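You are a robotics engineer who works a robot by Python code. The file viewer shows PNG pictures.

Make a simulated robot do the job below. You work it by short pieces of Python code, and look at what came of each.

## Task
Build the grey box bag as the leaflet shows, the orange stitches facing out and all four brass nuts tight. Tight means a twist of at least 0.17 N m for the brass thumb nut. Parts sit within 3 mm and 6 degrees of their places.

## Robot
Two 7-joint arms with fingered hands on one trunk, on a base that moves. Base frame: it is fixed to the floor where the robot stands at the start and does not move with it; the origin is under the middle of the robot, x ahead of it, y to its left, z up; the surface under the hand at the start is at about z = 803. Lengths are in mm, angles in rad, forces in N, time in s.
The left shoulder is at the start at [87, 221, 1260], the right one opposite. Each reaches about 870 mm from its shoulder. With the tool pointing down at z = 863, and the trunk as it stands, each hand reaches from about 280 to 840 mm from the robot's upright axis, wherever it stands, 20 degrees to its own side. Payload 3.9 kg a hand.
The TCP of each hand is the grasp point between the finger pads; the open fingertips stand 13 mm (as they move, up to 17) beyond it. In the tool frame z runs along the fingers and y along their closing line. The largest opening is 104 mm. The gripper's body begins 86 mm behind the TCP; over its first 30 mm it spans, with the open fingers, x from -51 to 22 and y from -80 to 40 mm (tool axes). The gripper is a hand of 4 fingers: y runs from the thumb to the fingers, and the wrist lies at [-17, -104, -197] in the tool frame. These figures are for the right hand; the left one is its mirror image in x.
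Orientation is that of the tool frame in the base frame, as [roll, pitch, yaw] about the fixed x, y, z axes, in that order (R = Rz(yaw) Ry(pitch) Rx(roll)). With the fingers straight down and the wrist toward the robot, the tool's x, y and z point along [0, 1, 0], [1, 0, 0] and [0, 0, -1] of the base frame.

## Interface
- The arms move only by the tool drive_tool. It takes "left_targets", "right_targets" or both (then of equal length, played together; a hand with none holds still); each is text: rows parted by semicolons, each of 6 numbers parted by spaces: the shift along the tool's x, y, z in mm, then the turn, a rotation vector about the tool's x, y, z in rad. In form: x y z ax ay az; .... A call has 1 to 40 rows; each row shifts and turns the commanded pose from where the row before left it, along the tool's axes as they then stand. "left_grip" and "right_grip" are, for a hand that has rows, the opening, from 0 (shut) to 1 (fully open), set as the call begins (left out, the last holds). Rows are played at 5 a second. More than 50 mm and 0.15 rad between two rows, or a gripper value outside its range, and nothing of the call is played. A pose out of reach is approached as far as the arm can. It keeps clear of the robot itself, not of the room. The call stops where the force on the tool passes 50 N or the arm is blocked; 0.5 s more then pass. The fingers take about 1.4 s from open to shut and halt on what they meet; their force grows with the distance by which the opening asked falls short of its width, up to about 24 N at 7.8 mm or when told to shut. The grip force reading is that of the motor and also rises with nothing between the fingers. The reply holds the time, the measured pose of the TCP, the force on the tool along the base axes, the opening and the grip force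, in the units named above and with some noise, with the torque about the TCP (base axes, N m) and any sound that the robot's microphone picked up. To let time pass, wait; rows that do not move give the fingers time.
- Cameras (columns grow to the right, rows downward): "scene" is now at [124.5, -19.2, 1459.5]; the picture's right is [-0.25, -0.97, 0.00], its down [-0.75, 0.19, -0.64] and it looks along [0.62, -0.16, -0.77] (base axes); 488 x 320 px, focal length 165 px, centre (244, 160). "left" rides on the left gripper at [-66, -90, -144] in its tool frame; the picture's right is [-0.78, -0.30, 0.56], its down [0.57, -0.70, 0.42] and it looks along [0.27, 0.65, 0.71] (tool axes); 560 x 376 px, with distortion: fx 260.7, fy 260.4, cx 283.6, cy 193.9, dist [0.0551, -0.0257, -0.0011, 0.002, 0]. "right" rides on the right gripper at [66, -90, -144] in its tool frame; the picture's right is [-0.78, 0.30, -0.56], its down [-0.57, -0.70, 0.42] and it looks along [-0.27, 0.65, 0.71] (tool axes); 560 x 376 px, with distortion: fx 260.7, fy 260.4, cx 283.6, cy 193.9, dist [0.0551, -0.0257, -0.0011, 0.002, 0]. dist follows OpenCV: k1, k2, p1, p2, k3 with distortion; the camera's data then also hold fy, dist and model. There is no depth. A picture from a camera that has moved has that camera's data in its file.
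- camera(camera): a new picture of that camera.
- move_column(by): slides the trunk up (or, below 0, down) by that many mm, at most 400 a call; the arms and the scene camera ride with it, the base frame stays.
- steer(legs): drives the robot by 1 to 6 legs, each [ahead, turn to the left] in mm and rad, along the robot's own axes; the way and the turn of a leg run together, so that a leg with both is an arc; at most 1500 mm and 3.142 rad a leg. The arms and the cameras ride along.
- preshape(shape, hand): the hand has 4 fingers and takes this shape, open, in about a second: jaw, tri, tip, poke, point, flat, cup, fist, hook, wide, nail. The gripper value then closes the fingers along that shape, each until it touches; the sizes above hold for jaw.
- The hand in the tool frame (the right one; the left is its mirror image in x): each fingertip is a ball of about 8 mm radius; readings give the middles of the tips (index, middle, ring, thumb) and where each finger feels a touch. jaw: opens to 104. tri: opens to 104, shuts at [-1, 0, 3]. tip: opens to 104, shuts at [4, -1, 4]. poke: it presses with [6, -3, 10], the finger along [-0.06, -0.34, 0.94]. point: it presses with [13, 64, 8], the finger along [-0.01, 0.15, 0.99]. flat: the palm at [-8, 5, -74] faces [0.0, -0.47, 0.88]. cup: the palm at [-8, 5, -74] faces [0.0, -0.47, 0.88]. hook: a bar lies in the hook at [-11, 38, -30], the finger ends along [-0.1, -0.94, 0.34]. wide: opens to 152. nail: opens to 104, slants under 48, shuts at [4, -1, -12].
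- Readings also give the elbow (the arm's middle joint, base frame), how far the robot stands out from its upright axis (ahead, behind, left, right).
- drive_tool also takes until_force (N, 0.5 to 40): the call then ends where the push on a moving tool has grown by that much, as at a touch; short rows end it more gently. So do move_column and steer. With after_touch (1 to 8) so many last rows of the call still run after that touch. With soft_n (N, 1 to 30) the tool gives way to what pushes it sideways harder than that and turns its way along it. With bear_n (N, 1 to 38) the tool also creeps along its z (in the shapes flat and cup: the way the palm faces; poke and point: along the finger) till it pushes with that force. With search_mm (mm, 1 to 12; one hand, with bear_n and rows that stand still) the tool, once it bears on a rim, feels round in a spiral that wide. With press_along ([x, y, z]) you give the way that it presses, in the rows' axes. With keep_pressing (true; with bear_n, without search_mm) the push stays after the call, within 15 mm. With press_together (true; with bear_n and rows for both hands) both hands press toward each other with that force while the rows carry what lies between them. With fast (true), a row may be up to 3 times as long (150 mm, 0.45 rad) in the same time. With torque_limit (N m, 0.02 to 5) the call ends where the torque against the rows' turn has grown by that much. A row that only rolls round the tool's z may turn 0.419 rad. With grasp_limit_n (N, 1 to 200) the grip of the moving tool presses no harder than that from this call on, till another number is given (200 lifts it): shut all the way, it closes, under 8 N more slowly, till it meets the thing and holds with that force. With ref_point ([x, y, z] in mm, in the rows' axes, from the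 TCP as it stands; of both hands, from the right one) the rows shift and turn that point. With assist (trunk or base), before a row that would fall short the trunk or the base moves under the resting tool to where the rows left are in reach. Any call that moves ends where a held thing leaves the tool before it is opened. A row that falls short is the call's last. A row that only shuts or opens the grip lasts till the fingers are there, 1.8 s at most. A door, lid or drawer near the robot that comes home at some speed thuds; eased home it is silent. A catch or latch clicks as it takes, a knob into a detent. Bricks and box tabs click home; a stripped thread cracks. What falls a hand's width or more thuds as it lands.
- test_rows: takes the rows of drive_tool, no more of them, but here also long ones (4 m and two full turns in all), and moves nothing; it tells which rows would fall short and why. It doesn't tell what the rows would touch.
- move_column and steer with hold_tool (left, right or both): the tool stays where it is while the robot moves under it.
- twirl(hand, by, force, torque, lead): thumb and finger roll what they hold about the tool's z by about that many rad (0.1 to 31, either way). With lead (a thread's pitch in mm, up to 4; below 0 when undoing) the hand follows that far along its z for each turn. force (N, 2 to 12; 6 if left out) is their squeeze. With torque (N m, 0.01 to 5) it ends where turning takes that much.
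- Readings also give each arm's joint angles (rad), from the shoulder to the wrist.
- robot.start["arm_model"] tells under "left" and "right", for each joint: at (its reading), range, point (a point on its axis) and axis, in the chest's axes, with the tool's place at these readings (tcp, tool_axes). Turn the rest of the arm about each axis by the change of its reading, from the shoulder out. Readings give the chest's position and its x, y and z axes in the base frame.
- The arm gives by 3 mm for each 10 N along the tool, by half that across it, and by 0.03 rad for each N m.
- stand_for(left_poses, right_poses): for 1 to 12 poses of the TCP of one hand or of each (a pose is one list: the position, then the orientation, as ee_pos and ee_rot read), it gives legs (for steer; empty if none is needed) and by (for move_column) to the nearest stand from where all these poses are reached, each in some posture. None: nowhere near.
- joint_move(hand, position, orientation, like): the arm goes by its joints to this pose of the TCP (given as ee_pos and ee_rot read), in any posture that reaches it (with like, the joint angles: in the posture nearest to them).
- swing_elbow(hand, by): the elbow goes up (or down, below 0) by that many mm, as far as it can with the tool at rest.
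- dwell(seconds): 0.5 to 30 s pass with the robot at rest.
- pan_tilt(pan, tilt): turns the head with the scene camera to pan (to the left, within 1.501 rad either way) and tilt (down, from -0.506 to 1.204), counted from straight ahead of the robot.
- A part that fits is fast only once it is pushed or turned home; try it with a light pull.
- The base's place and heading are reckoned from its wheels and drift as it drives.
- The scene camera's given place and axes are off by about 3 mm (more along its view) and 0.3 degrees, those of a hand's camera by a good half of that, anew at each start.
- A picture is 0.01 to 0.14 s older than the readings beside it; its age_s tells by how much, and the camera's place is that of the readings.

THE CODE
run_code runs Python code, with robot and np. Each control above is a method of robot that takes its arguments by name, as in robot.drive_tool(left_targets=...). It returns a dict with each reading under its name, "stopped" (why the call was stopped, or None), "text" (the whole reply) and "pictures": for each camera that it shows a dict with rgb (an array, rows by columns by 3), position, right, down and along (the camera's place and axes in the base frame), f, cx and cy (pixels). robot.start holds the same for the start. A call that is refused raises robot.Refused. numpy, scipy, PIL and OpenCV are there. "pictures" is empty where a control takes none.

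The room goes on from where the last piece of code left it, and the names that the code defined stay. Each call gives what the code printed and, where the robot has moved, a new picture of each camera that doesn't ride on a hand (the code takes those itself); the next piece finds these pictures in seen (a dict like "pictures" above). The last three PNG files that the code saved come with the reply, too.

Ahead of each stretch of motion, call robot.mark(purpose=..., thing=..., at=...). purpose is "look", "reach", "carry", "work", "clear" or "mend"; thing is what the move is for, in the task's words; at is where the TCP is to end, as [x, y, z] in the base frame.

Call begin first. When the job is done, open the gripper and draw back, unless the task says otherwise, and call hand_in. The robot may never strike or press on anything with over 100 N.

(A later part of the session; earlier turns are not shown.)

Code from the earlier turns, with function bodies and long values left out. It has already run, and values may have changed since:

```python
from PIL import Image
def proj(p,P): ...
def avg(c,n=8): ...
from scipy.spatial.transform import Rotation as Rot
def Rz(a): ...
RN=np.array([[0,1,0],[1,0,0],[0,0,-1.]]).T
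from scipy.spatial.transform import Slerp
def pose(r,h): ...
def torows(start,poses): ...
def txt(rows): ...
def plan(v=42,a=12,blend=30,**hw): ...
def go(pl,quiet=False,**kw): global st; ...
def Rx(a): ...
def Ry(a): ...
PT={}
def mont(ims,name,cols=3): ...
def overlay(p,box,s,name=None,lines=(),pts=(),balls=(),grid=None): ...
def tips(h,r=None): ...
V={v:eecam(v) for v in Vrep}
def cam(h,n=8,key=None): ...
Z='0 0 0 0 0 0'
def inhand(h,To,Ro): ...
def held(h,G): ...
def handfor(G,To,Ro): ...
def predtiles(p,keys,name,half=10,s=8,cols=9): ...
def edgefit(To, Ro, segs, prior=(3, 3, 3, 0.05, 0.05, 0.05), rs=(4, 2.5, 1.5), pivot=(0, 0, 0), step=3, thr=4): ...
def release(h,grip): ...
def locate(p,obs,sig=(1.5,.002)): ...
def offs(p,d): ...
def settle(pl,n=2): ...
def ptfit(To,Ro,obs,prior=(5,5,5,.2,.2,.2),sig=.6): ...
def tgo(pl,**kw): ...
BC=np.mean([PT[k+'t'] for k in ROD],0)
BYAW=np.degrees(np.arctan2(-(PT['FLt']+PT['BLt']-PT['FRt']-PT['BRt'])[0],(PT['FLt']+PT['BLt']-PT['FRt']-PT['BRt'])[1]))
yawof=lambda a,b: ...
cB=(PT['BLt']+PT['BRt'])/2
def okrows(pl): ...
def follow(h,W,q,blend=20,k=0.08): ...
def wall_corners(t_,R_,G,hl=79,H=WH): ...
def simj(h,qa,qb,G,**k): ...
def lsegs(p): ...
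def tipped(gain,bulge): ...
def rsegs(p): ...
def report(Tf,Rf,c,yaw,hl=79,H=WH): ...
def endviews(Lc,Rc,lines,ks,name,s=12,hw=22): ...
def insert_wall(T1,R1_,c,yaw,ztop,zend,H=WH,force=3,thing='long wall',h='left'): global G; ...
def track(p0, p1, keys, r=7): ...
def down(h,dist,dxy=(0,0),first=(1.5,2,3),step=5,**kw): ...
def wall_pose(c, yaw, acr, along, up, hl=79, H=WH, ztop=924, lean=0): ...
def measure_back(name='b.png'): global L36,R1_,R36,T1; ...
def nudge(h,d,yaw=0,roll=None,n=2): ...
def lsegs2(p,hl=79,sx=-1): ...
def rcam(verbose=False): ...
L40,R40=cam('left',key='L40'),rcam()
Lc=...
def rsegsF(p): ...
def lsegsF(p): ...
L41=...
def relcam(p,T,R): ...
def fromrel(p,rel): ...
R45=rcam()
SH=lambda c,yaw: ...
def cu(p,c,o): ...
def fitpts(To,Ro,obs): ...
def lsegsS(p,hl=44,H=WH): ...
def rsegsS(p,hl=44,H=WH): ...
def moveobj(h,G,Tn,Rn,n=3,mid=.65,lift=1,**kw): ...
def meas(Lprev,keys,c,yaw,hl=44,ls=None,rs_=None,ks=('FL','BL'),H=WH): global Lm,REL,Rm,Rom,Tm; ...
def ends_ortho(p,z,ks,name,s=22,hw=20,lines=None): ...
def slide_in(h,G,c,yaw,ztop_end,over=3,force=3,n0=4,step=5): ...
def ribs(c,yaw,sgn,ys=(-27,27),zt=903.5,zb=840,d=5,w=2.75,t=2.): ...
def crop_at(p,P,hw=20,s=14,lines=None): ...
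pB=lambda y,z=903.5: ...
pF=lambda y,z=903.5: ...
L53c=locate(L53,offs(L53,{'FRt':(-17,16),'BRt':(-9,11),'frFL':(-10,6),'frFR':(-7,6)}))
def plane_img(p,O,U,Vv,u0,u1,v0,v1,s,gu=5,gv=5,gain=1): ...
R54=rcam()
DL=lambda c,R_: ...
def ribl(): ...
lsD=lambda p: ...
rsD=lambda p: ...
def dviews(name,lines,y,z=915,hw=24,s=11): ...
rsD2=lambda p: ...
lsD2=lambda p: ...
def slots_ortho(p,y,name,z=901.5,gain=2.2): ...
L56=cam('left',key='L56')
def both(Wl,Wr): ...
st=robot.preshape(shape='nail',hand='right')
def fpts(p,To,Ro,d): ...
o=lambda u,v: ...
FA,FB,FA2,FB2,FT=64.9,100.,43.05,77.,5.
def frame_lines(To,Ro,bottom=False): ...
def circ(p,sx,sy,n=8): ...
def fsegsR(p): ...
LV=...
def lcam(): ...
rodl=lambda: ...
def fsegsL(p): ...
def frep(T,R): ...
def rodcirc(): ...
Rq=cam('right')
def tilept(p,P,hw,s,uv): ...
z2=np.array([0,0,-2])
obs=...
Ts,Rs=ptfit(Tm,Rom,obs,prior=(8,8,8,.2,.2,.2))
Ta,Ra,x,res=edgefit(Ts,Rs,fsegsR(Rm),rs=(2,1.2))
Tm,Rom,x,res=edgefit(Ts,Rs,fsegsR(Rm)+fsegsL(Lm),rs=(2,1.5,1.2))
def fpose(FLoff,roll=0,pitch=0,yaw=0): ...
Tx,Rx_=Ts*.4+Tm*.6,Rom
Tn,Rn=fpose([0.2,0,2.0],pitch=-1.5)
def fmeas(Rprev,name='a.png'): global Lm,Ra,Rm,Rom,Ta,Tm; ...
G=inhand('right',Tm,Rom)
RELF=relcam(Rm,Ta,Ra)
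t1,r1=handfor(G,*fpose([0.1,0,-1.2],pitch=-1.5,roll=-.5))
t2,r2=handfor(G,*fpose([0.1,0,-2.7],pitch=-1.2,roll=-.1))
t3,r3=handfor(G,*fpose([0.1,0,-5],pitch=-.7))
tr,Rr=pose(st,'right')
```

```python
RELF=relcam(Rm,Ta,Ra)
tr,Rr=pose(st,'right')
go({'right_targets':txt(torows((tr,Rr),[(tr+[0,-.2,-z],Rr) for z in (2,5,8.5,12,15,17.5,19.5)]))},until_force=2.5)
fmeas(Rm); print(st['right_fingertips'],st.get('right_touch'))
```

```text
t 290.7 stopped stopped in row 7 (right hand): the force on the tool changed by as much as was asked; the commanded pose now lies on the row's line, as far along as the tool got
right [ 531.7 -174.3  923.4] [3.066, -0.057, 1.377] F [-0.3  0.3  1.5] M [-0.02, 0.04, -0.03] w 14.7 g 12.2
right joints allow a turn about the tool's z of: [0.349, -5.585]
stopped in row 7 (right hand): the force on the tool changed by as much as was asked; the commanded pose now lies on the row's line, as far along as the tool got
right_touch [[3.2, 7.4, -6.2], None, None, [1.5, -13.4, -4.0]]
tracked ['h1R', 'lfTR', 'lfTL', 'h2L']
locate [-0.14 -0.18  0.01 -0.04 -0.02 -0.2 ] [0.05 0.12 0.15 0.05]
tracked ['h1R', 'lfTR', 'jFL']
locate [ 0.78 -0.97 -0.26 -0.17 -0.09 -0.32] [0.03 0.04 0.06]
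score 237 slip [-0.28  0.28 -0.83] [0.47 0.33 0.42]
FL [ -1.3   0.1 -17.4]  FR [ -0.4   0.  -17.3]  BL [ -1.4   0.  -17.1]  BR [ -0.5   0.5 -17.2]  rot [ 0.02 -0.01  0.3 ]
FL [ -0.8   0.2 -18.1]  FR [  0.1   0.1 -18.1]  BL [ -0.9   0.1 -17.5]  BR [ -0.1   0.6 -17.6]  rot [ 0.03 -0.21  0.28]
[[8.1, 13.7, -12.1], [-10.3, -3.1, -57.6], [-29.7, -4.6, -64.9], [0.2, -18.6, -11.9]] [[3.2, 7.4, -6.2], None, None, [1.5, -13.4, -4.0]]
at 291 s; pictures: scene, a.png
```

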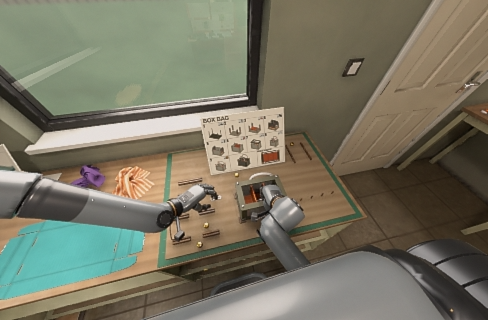

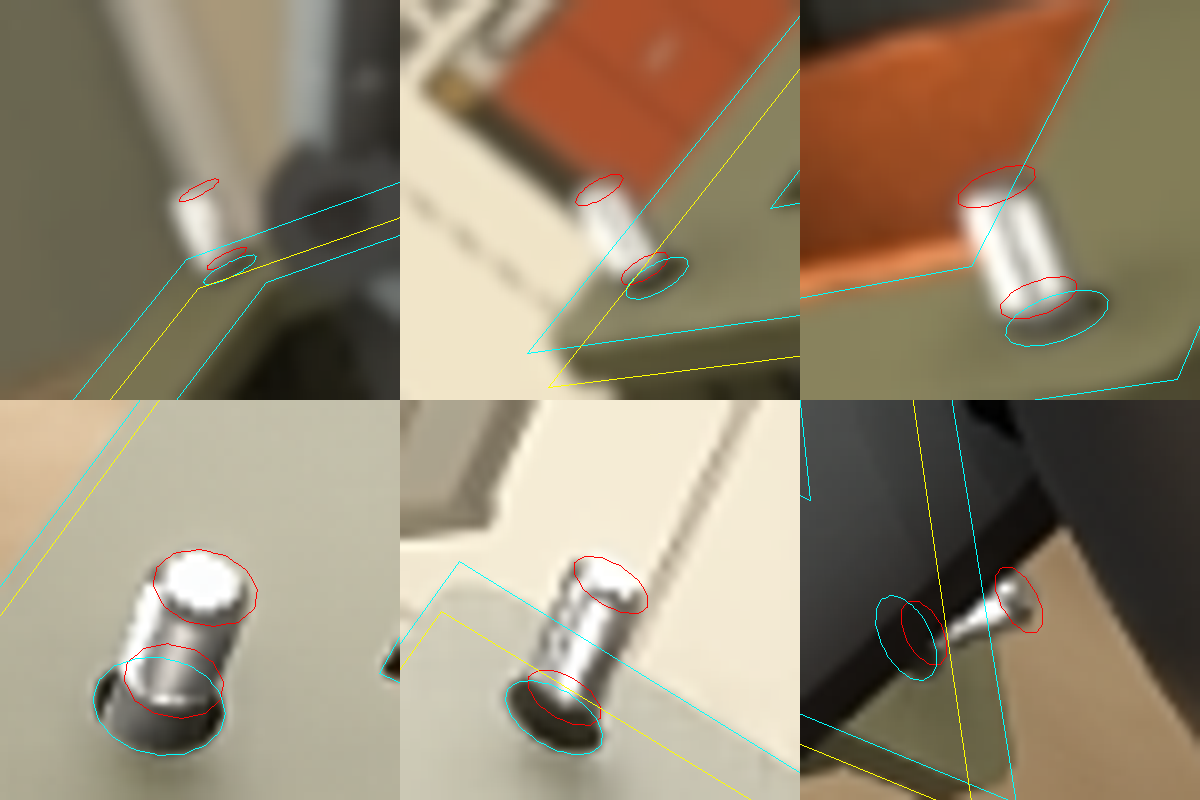

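```python
print([k for k in V.keys()])
H1c=(PT['h1R']+PT['h1L'])/2; H2c=(PT['h2R']+PT['h2L'])/2
u1=PT['h1L']-PT['h1R']; u1[2]=0; u1/=np.linalg.norm(u1); u2=PT['h2L']-PT['h2R']; u2[2]=0; u2/=np.linalg.norm(u2)
print(H1c,H2c,u1,u2,np.linalg.norm(PT['h1L']-PT['h1R']),np.linalg.norm(PT['h2L']-PT['h2R']))
sc=avg('scene',12)
ims=[plane_img(p,np.r_[H1c[:2],0],-u1,[0,0,1],-105,105,805,900,5.5,gu=10,gv=10) for p in (R45,Lc,L41,LV)]
mont(ims,'a.png',1)
ims=[plane_img(p,np.r_[H2c[:2],0],-u2,[0,0,1],-105,105,805,900,5.5,gu=10,gv=10) for p in (R40,Lc,L53c,L56)]
mont(ims,'b.png',1)
```

```text
['L0', 'R0', 'L1', 'R1', 'L2', 'R2', 'L3', 'L5', 'L7', 'L9', 'L11', 'L13', 'L14', 'L16', 'L19', 'L21', 'R21', 'R22', 'L25', 'R25', 'L28', 'R28', 'L31', 'L32', 'L38', 'L40', 'L45', 'L46', 'L47', 'L48', 'L50', 'L51', 'L52', 'L53', 'L54', 'L55', 'L56', 'L58', 'L59', 'L60', 'L61', 'R61', 'R62', 'R63', 'R64', 'R65', 'R66', 'R67']
[663.63  94.34 815.94] [ 691.79 -218.87  815.78] [0.03 1.   0.  ] [0.15 0.99 0.  ] 175.64343386572176 176.29423569354537
at 291 s; pictures: none, as the robot has not moved
```

```python
def stack(ims,name):
    w=max(i.size[0] for i in ims); im=Image.new('RGB',(w,sum(i.size[1] for i in ims))); y=0
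    for i in ims: im.paste(i,(0,y)); y+=i.size[1]
    im.save(name)
stack([plane_img(p,np.r_[H1c[:2],0],-u1,[0,0,1],-105,105,805,900,4.5,gu=10,gv=10) for p in (R45,Lc,LV)],'a.png')
stack([plane_img(p,np.r_[H2c[:2],0],-u2,[0,0,1],-105,105,805,900,4.5,gu=10,gv=10) for p in (R40,Lc,L56)],'b.png')
```

```text
at 291 s; pictures: a.png, b.png
```

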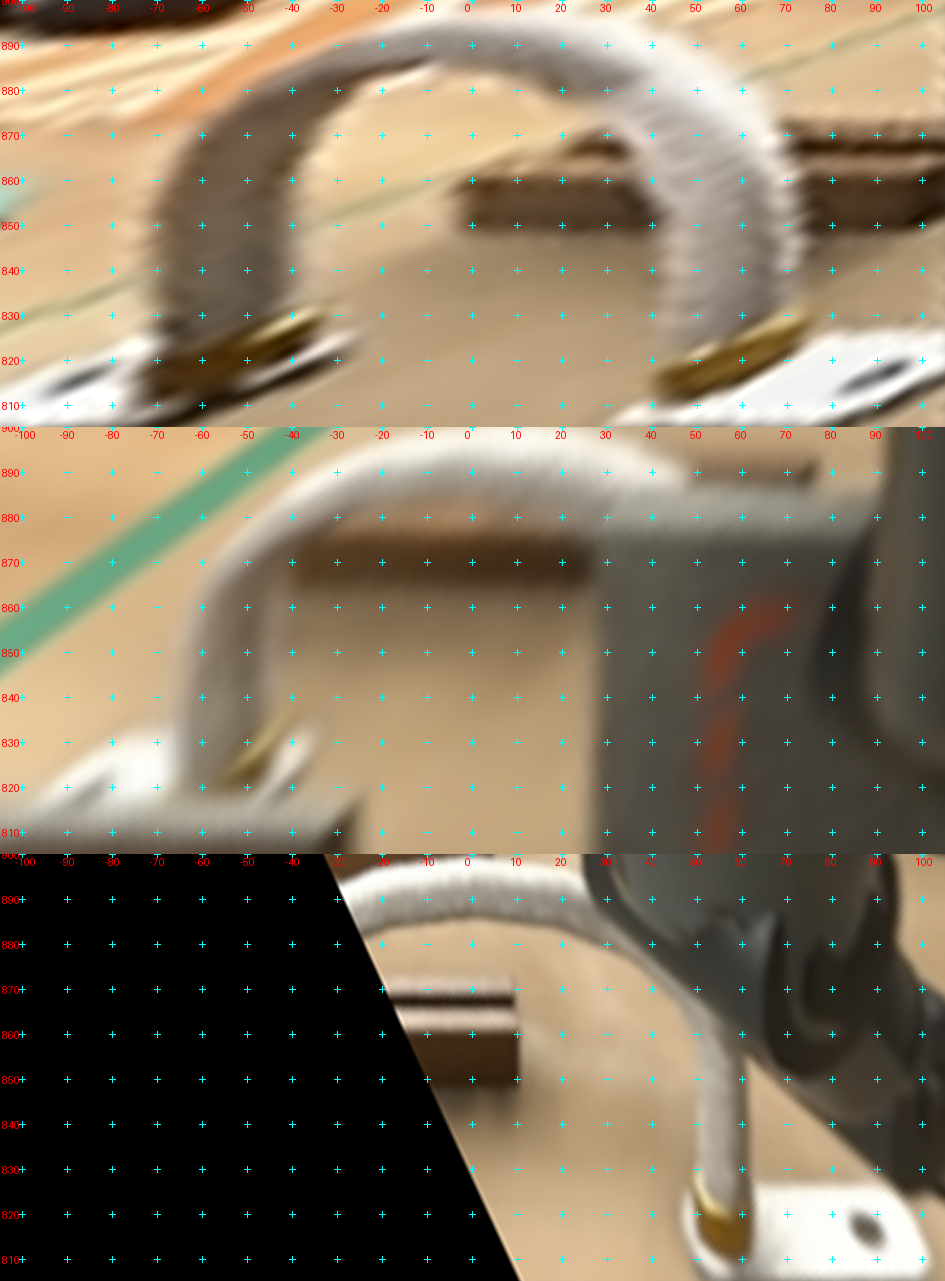

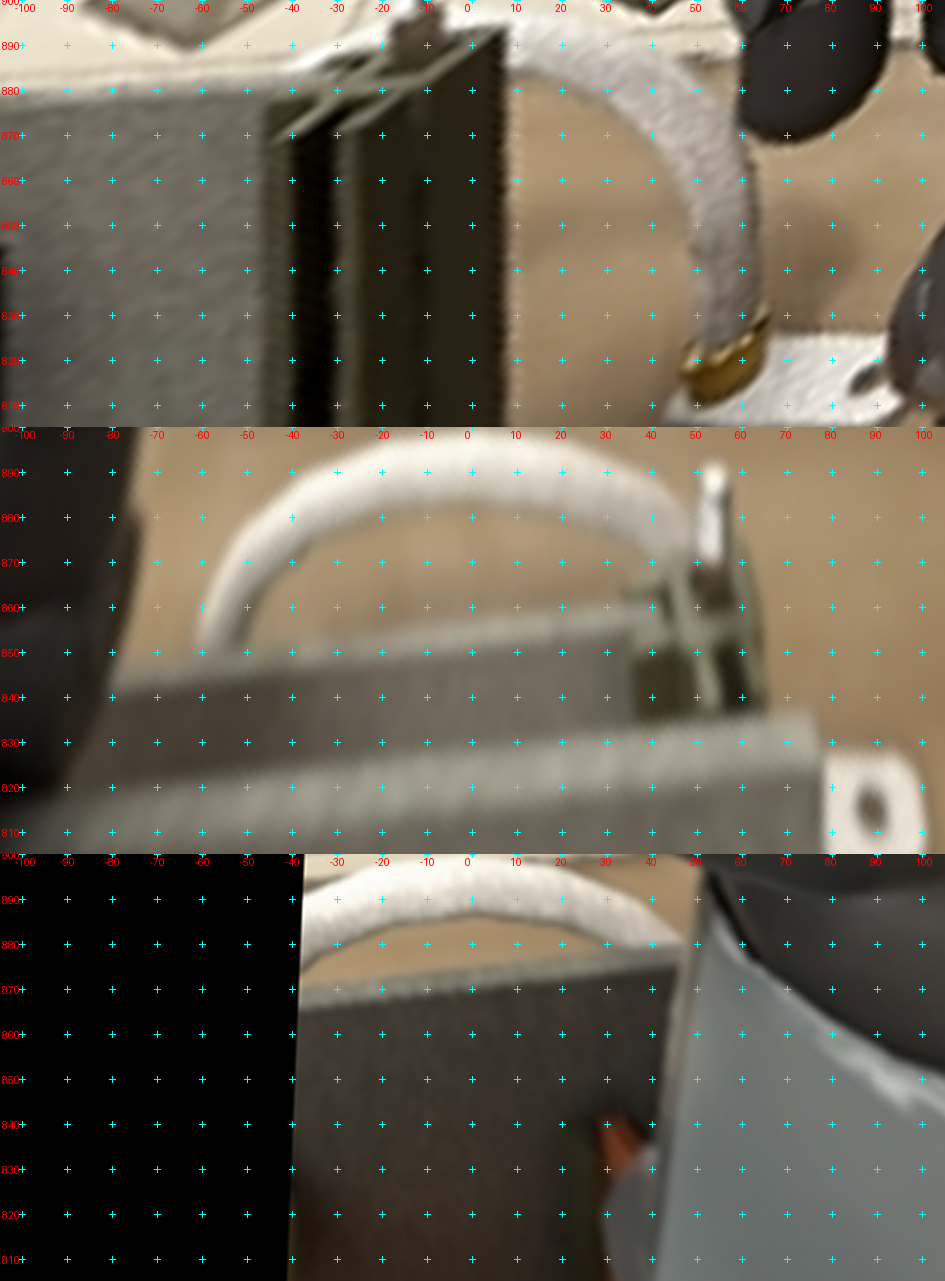

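```python
stack([plane_img(R45,[604.2,67.7,932.1],[1,0,0],[0,0,1],-90,90,-20,100,5,gu=10,gv=10,gain=1.6),plane_img(R54,[502.7,70.4,909.2],[-1,0,0],[0,0,1],-90,90,-20,70,5,gu=10,gv=10,gain=1.6)],'a.png')
t,R=pose(st,'right')
H2yaw=np.degrees(np.arctan2(-u2[0],u2[1])); H1yaw=np.degrees(np.arctan2(-u1[0],u1[1])); HA=75.4
ap2=H2c+[0,0,HA]
for tilt in (0,15,25):
    Rg=Rz(H2yaw)@Ry(tilt)@RN; tg=ap2+Rg@[2,1,-2]
    Gh=(Rg.T@(H2c-tg),Rg.T@Rz(H2yaw))
    th,Rh=handfor(Gh,np.r_[cB[:2],955],Rz(BYAW))
    W=[(t+[0,0,45],R),(np.array([640,-200,990.]),Rg),(tg+[0,0,85],Rg),(tg,Rg),(tg+[0,0,135],Rg),(th,Rh),(th-[0,0,25],Rh)]
    print(tilt,Rg[:,2],robot.test_rows(right_targets=txt(torows((t,R),W)))['text'][:250])
```

```text
0 [ 0.  0. -1.] every row is in reach
right fingertips at the last pose, as now bent (base frame): [[652.0, -167.0, 1018.0], [635.0, -185.0, 1063.0], [634.0, -204.0, 1071.0], [620.0, -174.0, 1018.0]]
15 [-0.26  0.04 -0.97] every row is in reach
right fingertips at the last pose, as now bent (base frame): [[656.0, -167.0, 1014.0], [651.0, -186.0, 1062.0], [651.0, -205.0, 1070.0], [624.0, -174.0, 1022.0]]
25 [-0.42  0.06 -0.91] every row is in reach
right fingertips at the last pose, as now bent (base frame): [[657.0, -167.0, 1011.0], [661.0, -186.0, 1059.0], [662.0, -205.0, 1066.0], [628.0, -174.0, 1024.0]]
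at 291 s; pictures: scene, a.png
```

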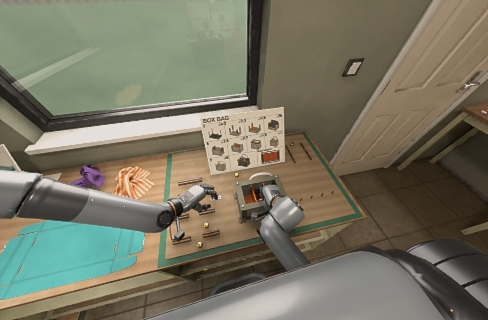

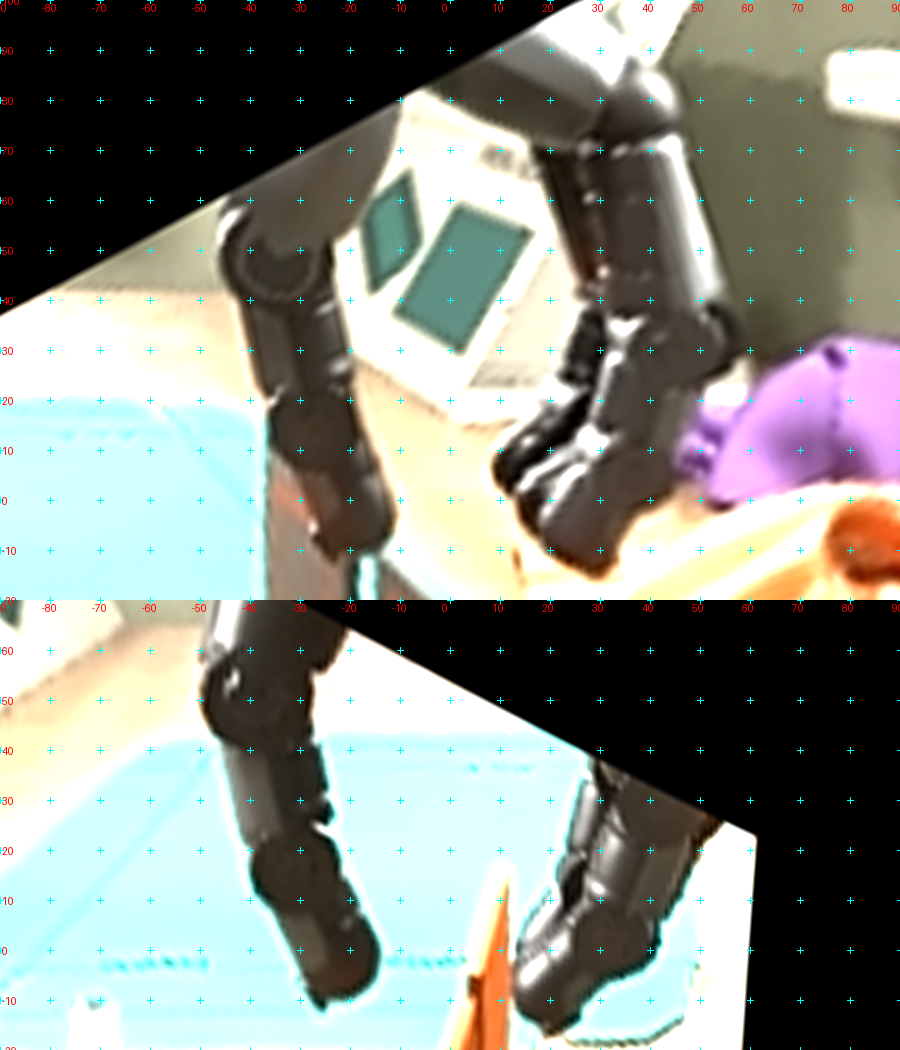

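```python
robot.mark(purpose='clear',thing='frame',at=[540,-178,985])
release('right',0.31)
t,R=pose(st,'right')
Rg=Rz(H2yaw)@Ry(18)@RN; tg=ap2+Rg@[2,1,-2]
tgo(plan(right=[(t+[0,0,35],R),(np.array([580,-185,990.]),Slerp([0,1],Rot.from_matrix([R,Rg]))(.4).as_matrix())],blend=15),quiet=True)
robot.mark(purpose='reach',thing='handle',at=tg.tolist())
st=robot.preshape(shape='tri',hand='right'); print(st['right_fingertips'])
tgo(settle(plan(right=[(tg+[0,0,95],Rg),(tg+[0,0,66],Rg)],blend=25),3),right_grip=0.25)
print(st['right_fingertips'],st['right_width'])
R68=cam('right',key='R68'); L68=lcam()
def handle_lines(To,Ro):
    a=np.linspace(0,np.pi,25); arch=np.r_[[[0,55.5,0]],np.c_[0*a,55.5*np.cos(a),30.4+45*np.sin(a)],[[0,-55.5,0]]]
    b=np.linspace(0,2*np.pi,13)
    return [(arch@Ro.T+To,(255,0,255))]+[np.c_[3.75*np.cos(b),s*88+3.75*np.sin(b),0*b]@Ro.T+To for s in (-1,1)]
overlay(R68,(0,0,560,376),2.5,'a.png',lines=handle_lines(H2c,Rz(H2yaw))+rodcirc())
overlay(L68,(240,0,520,280),4,'b.png',lines=handle_lines(H2c,Rz(H2yaw))+frame_lines(np.r_[BC[:2],929.6],Rz(BYAW)))
```

```text
[[12.1, 58.0, 3.5], [-11.1, 55.1, 5.4], [-30.3, -7.8, -54.0], [0.0, -59.2, 1.5]]
t 296.6 stopped None
right [ 698.3 -214.1  960.3] [-2.824, 0.001, 1.425] F [ 0.  -0.3 -0.5] M [0.01, -0.01, 0.03] w 25.4 g 0.1
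right joints allow a turn about the tool's z of: [1.396, -2.269]
right_mean force [-0.3, -0.07, 0.23]
[[8.7, 21.1, 4.3], [-11.4, 20.8, 4.4], [-29.5, -6.7, -52.9], [0.0, -21.8, 2.9]] 25.4
tracked ['h1R', 'lfTR', 'lfTL', 'h2L']
locate [-0.13 -0.2  -0.01  0.07  0.01 -0.2 ] [0.04 0.07 0.14 0.04]
at 297 s; pictures: scene, a.png, b.png
```

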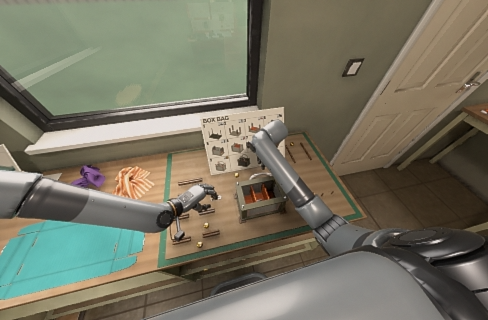

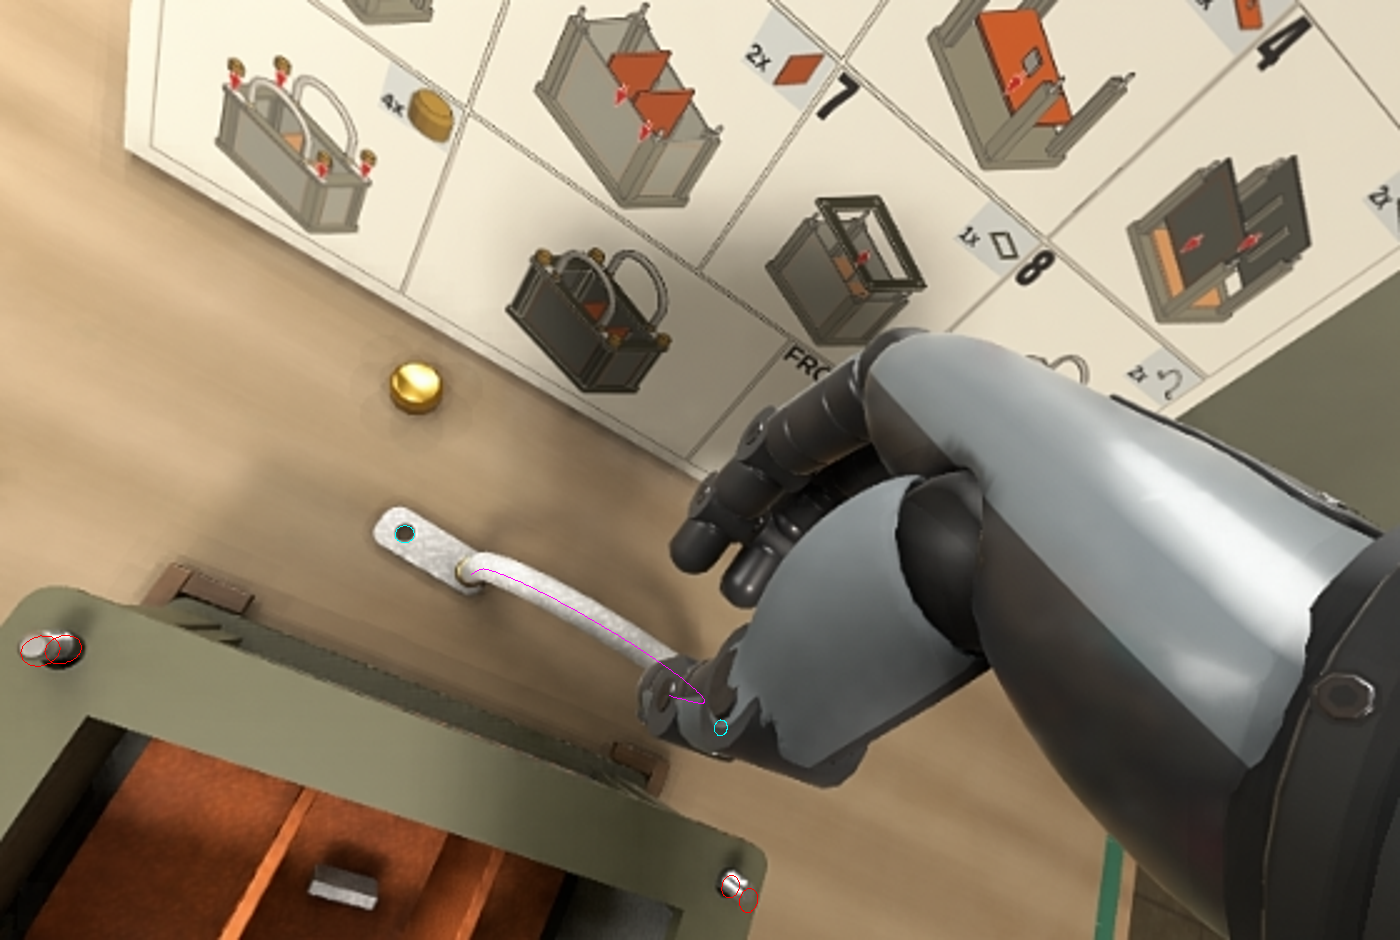

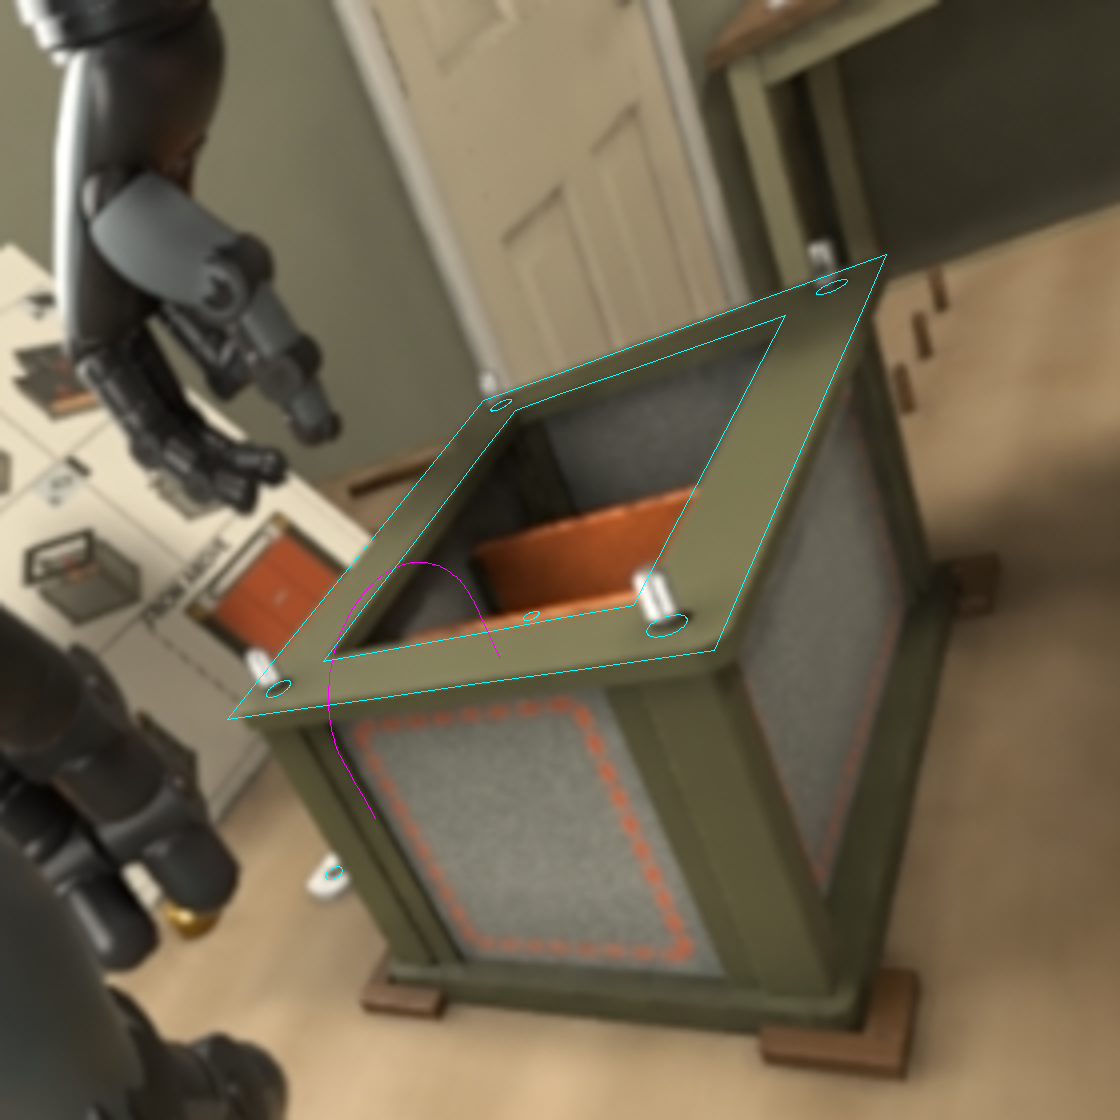

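```python
ap2=H2c+[0.6,0,HA]; tg=ap2-Rg@[-1.3,-.4,2]; print(tg)
tgo(settle(plan(right=[(tg+[0,0,40],Rg),(tg,Rg)],v=14,a=6,blend=10),2),until_force=2.5)
print(tips('right'))
R69=cam('right',key='R69')
overlay(R69,(0,100,420,376),3.2,'a.png',lines=handle_lines(H2c,Rz(H2yaw))+rodcirc())
```

```text
[ 693.57 -217.73  892.96]
t 299.9 stopped None
right [ 691.5 -218.8  891. ] [-2.83, 0.001, 1.424] F [ 0.8 -0.2 -1.1] M [0.01, -0.04, 0.02] w 25.5 g 0.1
right joints allow a turn about the tool's z of: [1.92, -1.92]
right_mean force [-0.31, 0.01, -0.31]
[[ 711.33 -212.95  880.43]
 [ 708.08 -232.79  880.45]
 [ 696.34 -249.79  944.44]
 [ 670.09 -215.63  894.92]]
at 300 s; pictures: scene, a.png
```

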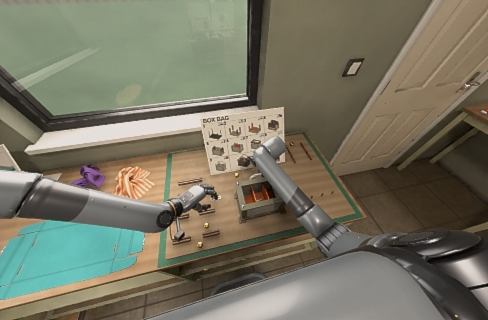

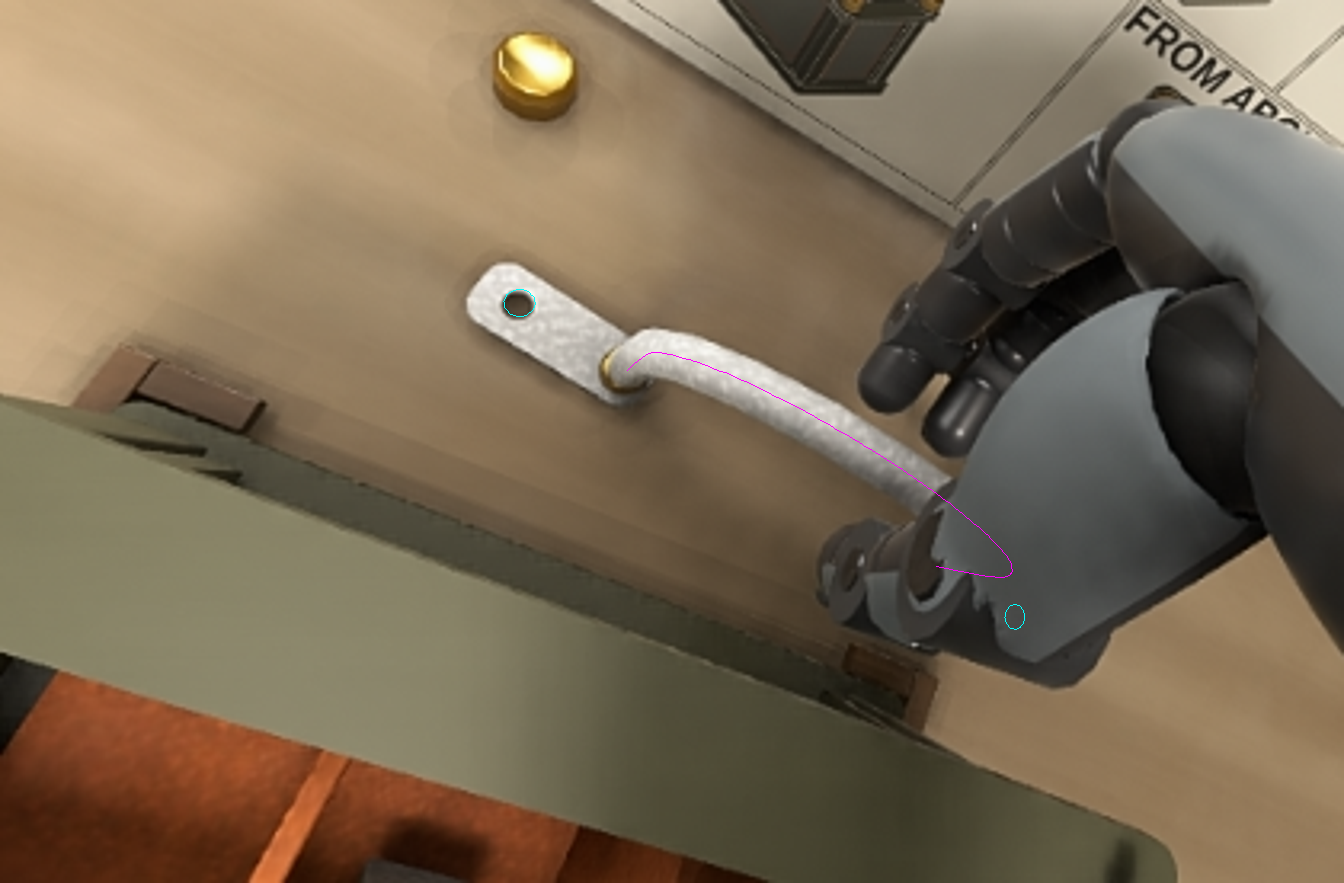

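```python
nudge('right',[1.5,0.6,1.5],n=1)
go({'right_targets':Z},right_grip=0,grasp_limit_n=14)
print(st['right_fingertips'])
R70=cam('right',key='R70')
t,R=pose(st,'right'); G=inhand('right',H2c,Rz(H2yaw)); print(G[0])
overlay(R70,(100,130,420,330),4,'a.png',lines=handle_lines(H2c,Rz(H2yaw)))
```

```text
t 300.4 stopped None
right [ 693.6 -217.1  892.8] [-2.832, 0.001, 1.424] F [-0.2 -0.7  0.1] M [0.01, 0.03, -0.02] w 25.5 g 0.2
right joints allow a turn about the tool's z of: [1.92, -1.92]
t 302.1 stopped None
right [ 693.3 -219.4  893.1] [-2.83, 0.001, 1.424] F [-0.1 -1.7  0.1] M [-0.02, 0.01, 0.0] w 7.3 g 14.1
right joints allow a turn about the tool's z of: [1.92, -1.92]
right_mean force [0.06, 0.02, 0.22]
right_touch [[8.0, 6.1, 2.7], [-11.3, 5.0, 2.4], None, [0.3, -4.2, 0.8]]
[[8.5, 10.9, 4.3], [-10.5, 11.1, 3.6], [-29.1, -6.8, -59.4], [-0.1, -9.6, 2.0]]
[ 0.38 22.21 74.07]
at 302 s; pictures: scene, a.png
```

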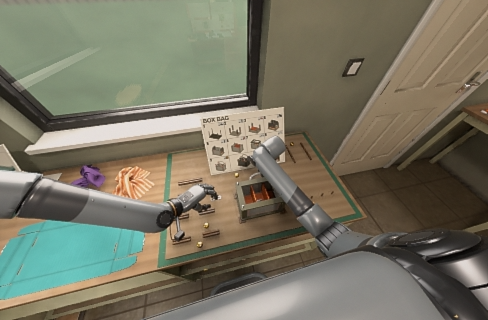

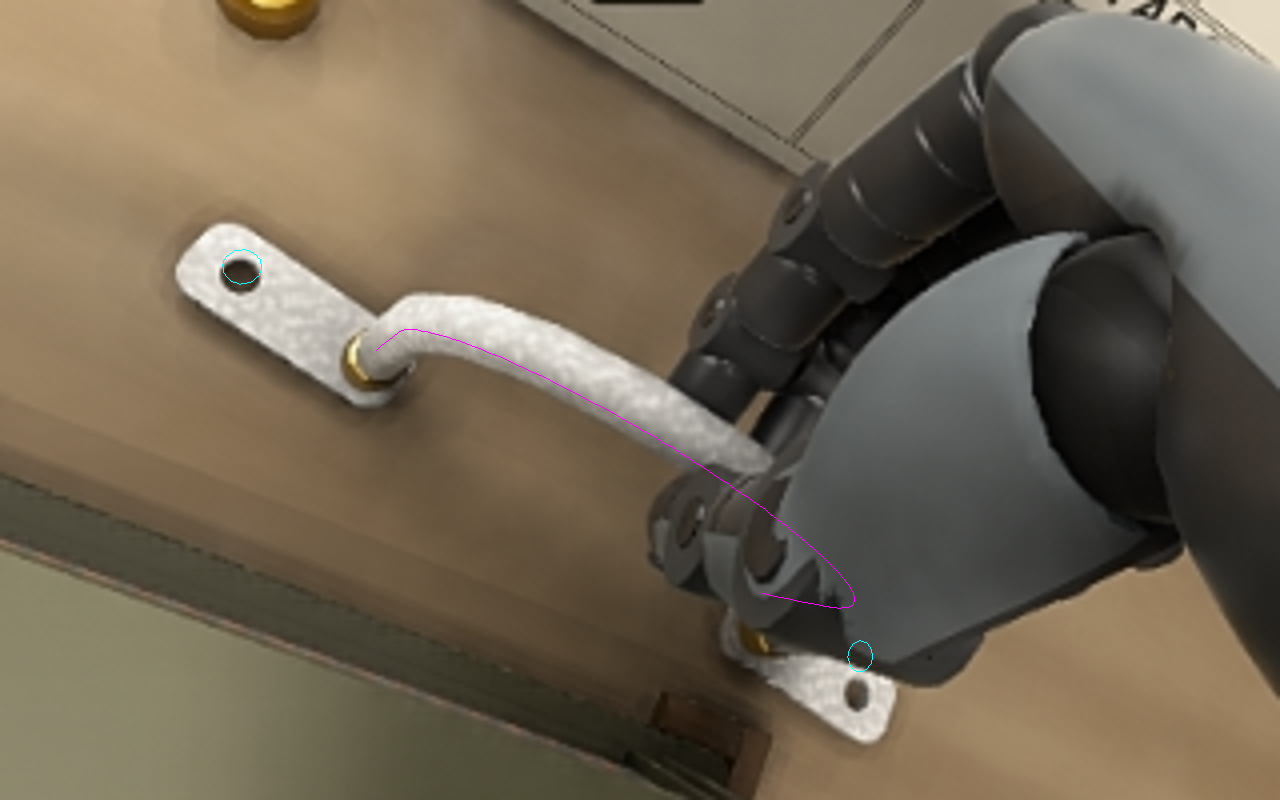

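```python
R69c=locate(R69,offs(R69,{'h2L':(-2,0)}))
e2x=Rz(H2yaw)[:,0]
stack([plane_img(R69c,H2c,u2,e2x,40,106,-16,16,15)],'a.png')
```

```text
locate [ 0.07 -0.15  0.   -0.06 -0.03 -0.01] [0.01]
at 302 s; pictures: a.png
```

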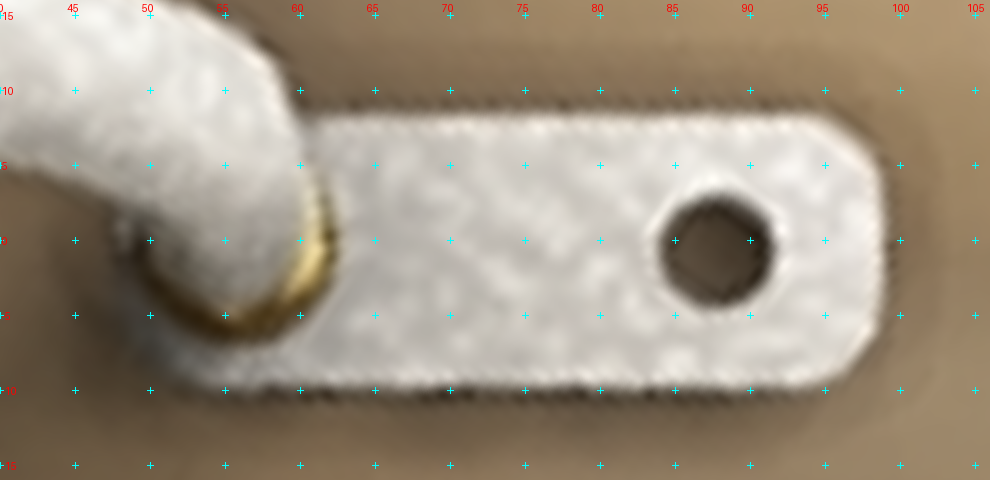

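```python
PW,PE,PTH=9.1,99.1,3.
def handle_lines(To,Ro):
    a=np.linspace(0,np.pi,25); arch=np.r_[[[0,55.5,0]],np.c_[0*a,55.5*np.cos(a),30.4+45*np.sin(a)],[[0,-55.5,0]]]
    b=np.linspace(0,2*np.pi,13); out=[(arch@Ro.T+To,(255,0,255))]
    for s in (-1,1):
        out.append(np.c_[3.9*np.cos(b),s*88+3.9*np.sin(b),0*b]@Ro.T+To)
        out.append(np.array([[-PW,s*54,0],[-PW,s*94,0],[-4,s*PE,0],[4,s*PE,0],[PW,s*94,0],[PW,s*54,0]])@Ro.T+To)
    return out
def tube_segs(p,To,Ro,a0,a1,n=6,r=5.):
    a=np.radians(np.linspace(a0,a1,n+1)); C=np.c_[0*a,55.5*np.cos(a),30.4+45*np.sin(a)]; Tn=np.c_[0*a,-55.5*np.sin(a),45*np.cos(a)]
    cam_=Ro.T@(p['position']-To); N=np.cross(C-cam_,Tn); N/=np.linalg.norm(N,axis=1,keepdims=True)
    return [(p,C[i]+s*r*N[i],C[i+1]+s*r*N[i+1]) for i in range(n) for s in (-1,1)]
def plate_segs(p,s,y0=64,hole=True):
    out=[(p,[e*PW,s*y0,0],[e*PW,s*93,0]) for e in (-1,1)]+[(p,[-4,s*PE,0],[4,s*PE,0])]
    if hole:
        a=np.linspace(0,2*np.pi,7); r=3.95/np.cos(np.pi/6)*.94; P=np.c_[r*np.cos(a),s*88+r*np.sin(a),0*a]; out+=[(p,P[i],P[i+1]) for i in range(6)]
    return out
t,R=pose(st,'right')
robot.mark(purpose='carry',thing='handle',at=[638,-175,1008])
tgo(settle(plan(right=[(t+[2,0,60],R),(t+[0,0,146],R)],v=25,a=6,blend=10),2))
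R71=cam('right',key='R71'); L71=lcam()
To,Ro=held('right',G)
overlay(R71,(0,100,420,376),3.2,'a.png',lines=handle_lines(To,Ro)+rodcirc())
overlay(L71,(200,0,440,200),5,'b.png',lines=handle_lines(To,Ro)+rodcirc())
```

```text
t 304.7 stopped None
right [ 692.5 -217.3 1039.4] [-2.83, 0.001, 1.424] F [ 0.3  0.1 -0.6] M [0.03, -0.01, 0.0] w 6.5 g 13.5
right joints allow a turn about the tool's z of: [0.524, -2.618]
right_mean force [0.11, -0.4, -0.1]
right_touch [[7.4, 5.3, 1.7], [-10.9, 4.8, 1.9], None, [0.0, -4.9, 0.2]]
tracked ['h1R', 'lfTR', 'lfTL', 'h2L']
locate [-0.42  0.42 -0.16  0.44 -0.03 -0.22] [0.52 0.23 0.22 4.68]
at 305 s; pictures: scene, a.png, b.png
```

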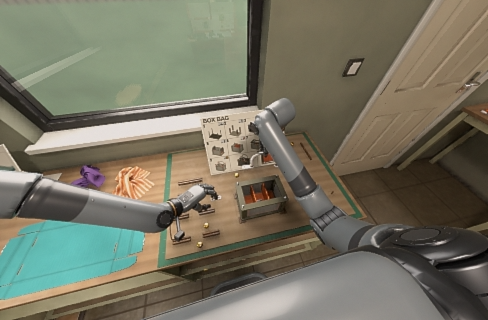

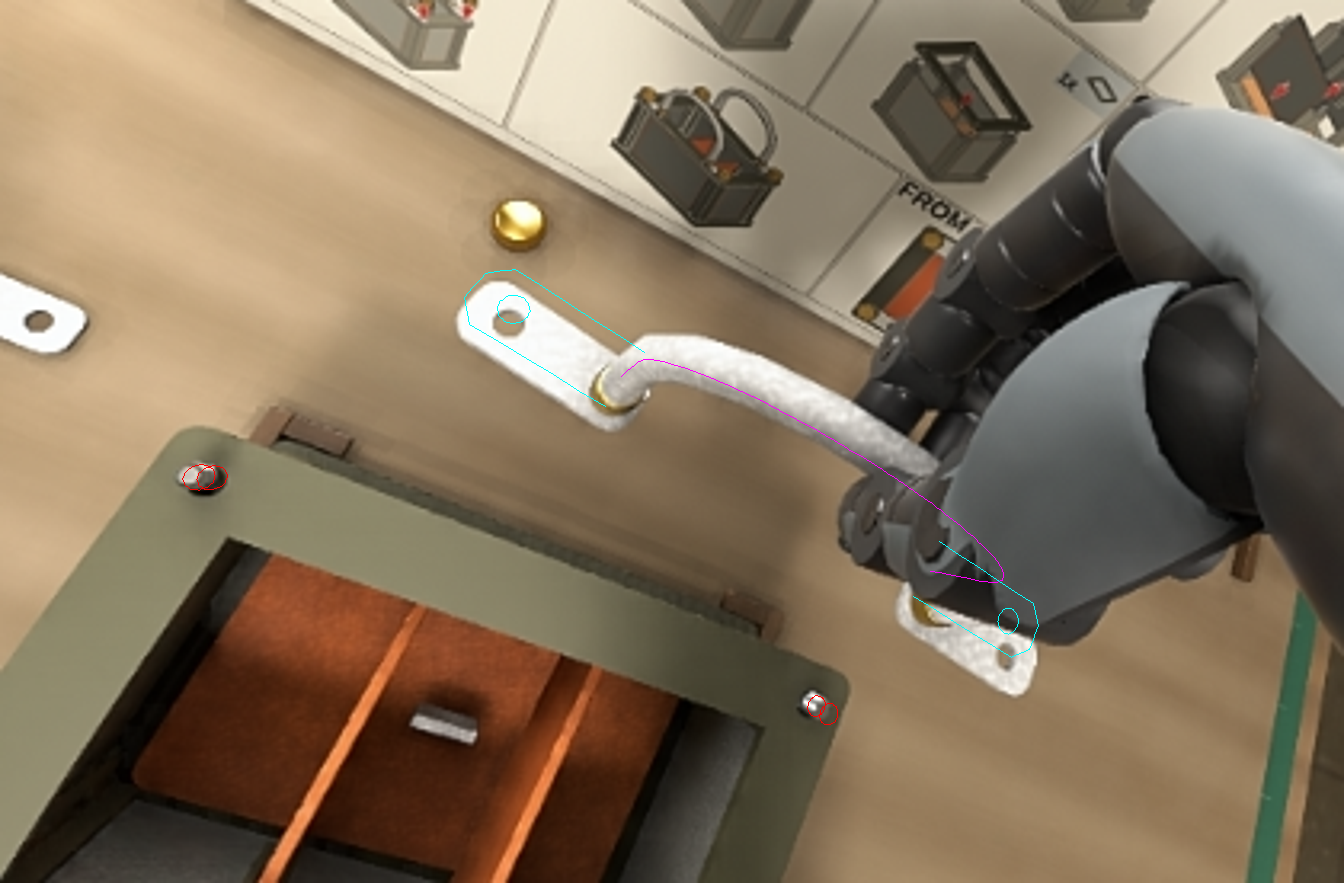

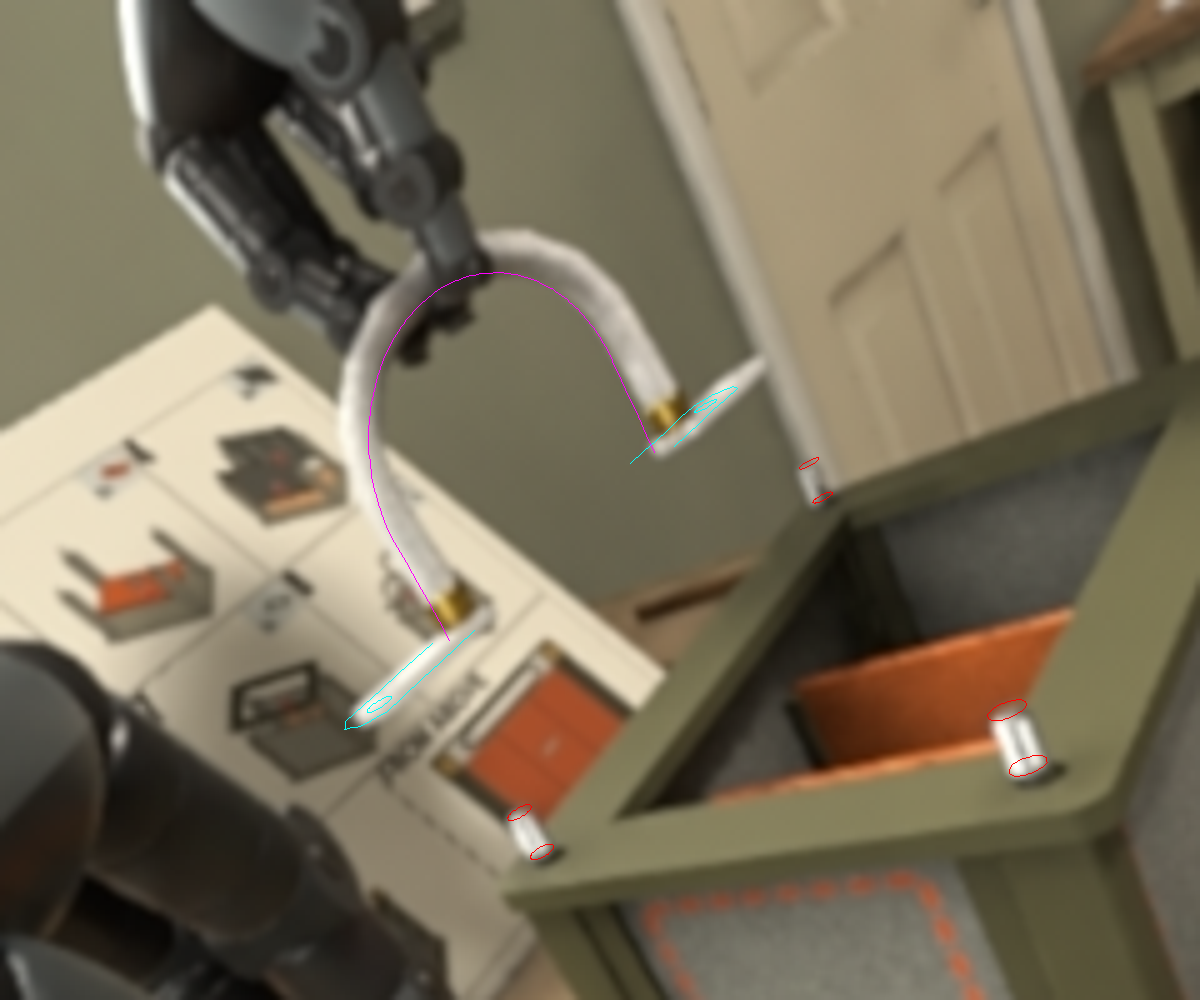

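```python
KV=['h1R','lfTR','lfTL']
L71=lcam()
predtiles(R71,['BLt','BRt','h1R'],'b.png',half=12,s=8,cols=7)
r_=lambda u,v:np.array([u/3.2,100+v/3.2]); l_=lambda u,v:np.array([200+u/5,v/5])
T1,R1=ptfit(To,Ro,[(R71,[0,88,0],r_(508,322)),(R71,[0,-88,0],r_(1006,657)),(L71,[0,56,3],l_(452,607)),(L71,[0,-56,3],l_(666,412))],prior=(8,8,8,.1,.2,.2))
def hsegs(Rc,Lc,T,R): return plate_segs(Rc,1)+plate_segs(Rc,-1,80,False)[:1]+plate_segs(Rc,-1,80)[2:]+tube_segs(Rc,T,R,40,80,3)+tube_segs(Lc,T,R,0,60,4)+tube_segs(Lc,T,R,115,180,4)
T2,R2,x,res=edgefit(T1,R1,hsegs(R71,L71,T1,R1),rs=(3,2,1.5),prior=(3,3,3,.05,.08,.05)); print(T2,Rot.from_matrix(R2).as_euler('xyz',degrees=True)); print(res)
stack([overlay(R71,(120,170,340,330),5,lines=handle_lines(T2,R2)),overlay(L71,(240,30,380,160),6,lines=handle_lines(T2,R2))],'a.png')
```

```text
tracked ['h1R', 'lfTR', 'lfTL']
locate [-0.02  0.26  0.04  0.12 -0.1  -0.09] [0.11 0.3  0.13]
ptfit [-7.49  0.01  5.99 -0.13 -0.49 -1.88] [0.27 0.72 0.46 0.89]
[ 683.8  -216.75  964.61] [ -1.67   1.23 -10.6 ]
[(12, 0.04), (11, 0.04), (3, -0.14), (2, 0.07), (2, 0.19), (2, 0.45), (2, 0.37), (2, -0.09), (2, -0.11), (4, -0.12), (2, 0.26), (2, 0.01), (2, 0.16), (2, 0.24), (2, -0.06), (2, 0.3), (2, 0.2), (4, -1.44), (4, -0.17), (5, -0.31), (3, 0.38), (1, -1.47), (1, -0.08), (2, -0.55), (2, 0.53), (3, 0.47), (3, 0.93), (1, 0.9), (2, 0.6), (2, -0.52), (3, 0.18), (3, -0.08), (2, -0.7), (3, -0.11), (2, -0.74)]
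at 305 s; pictures: b.png, a.png
```

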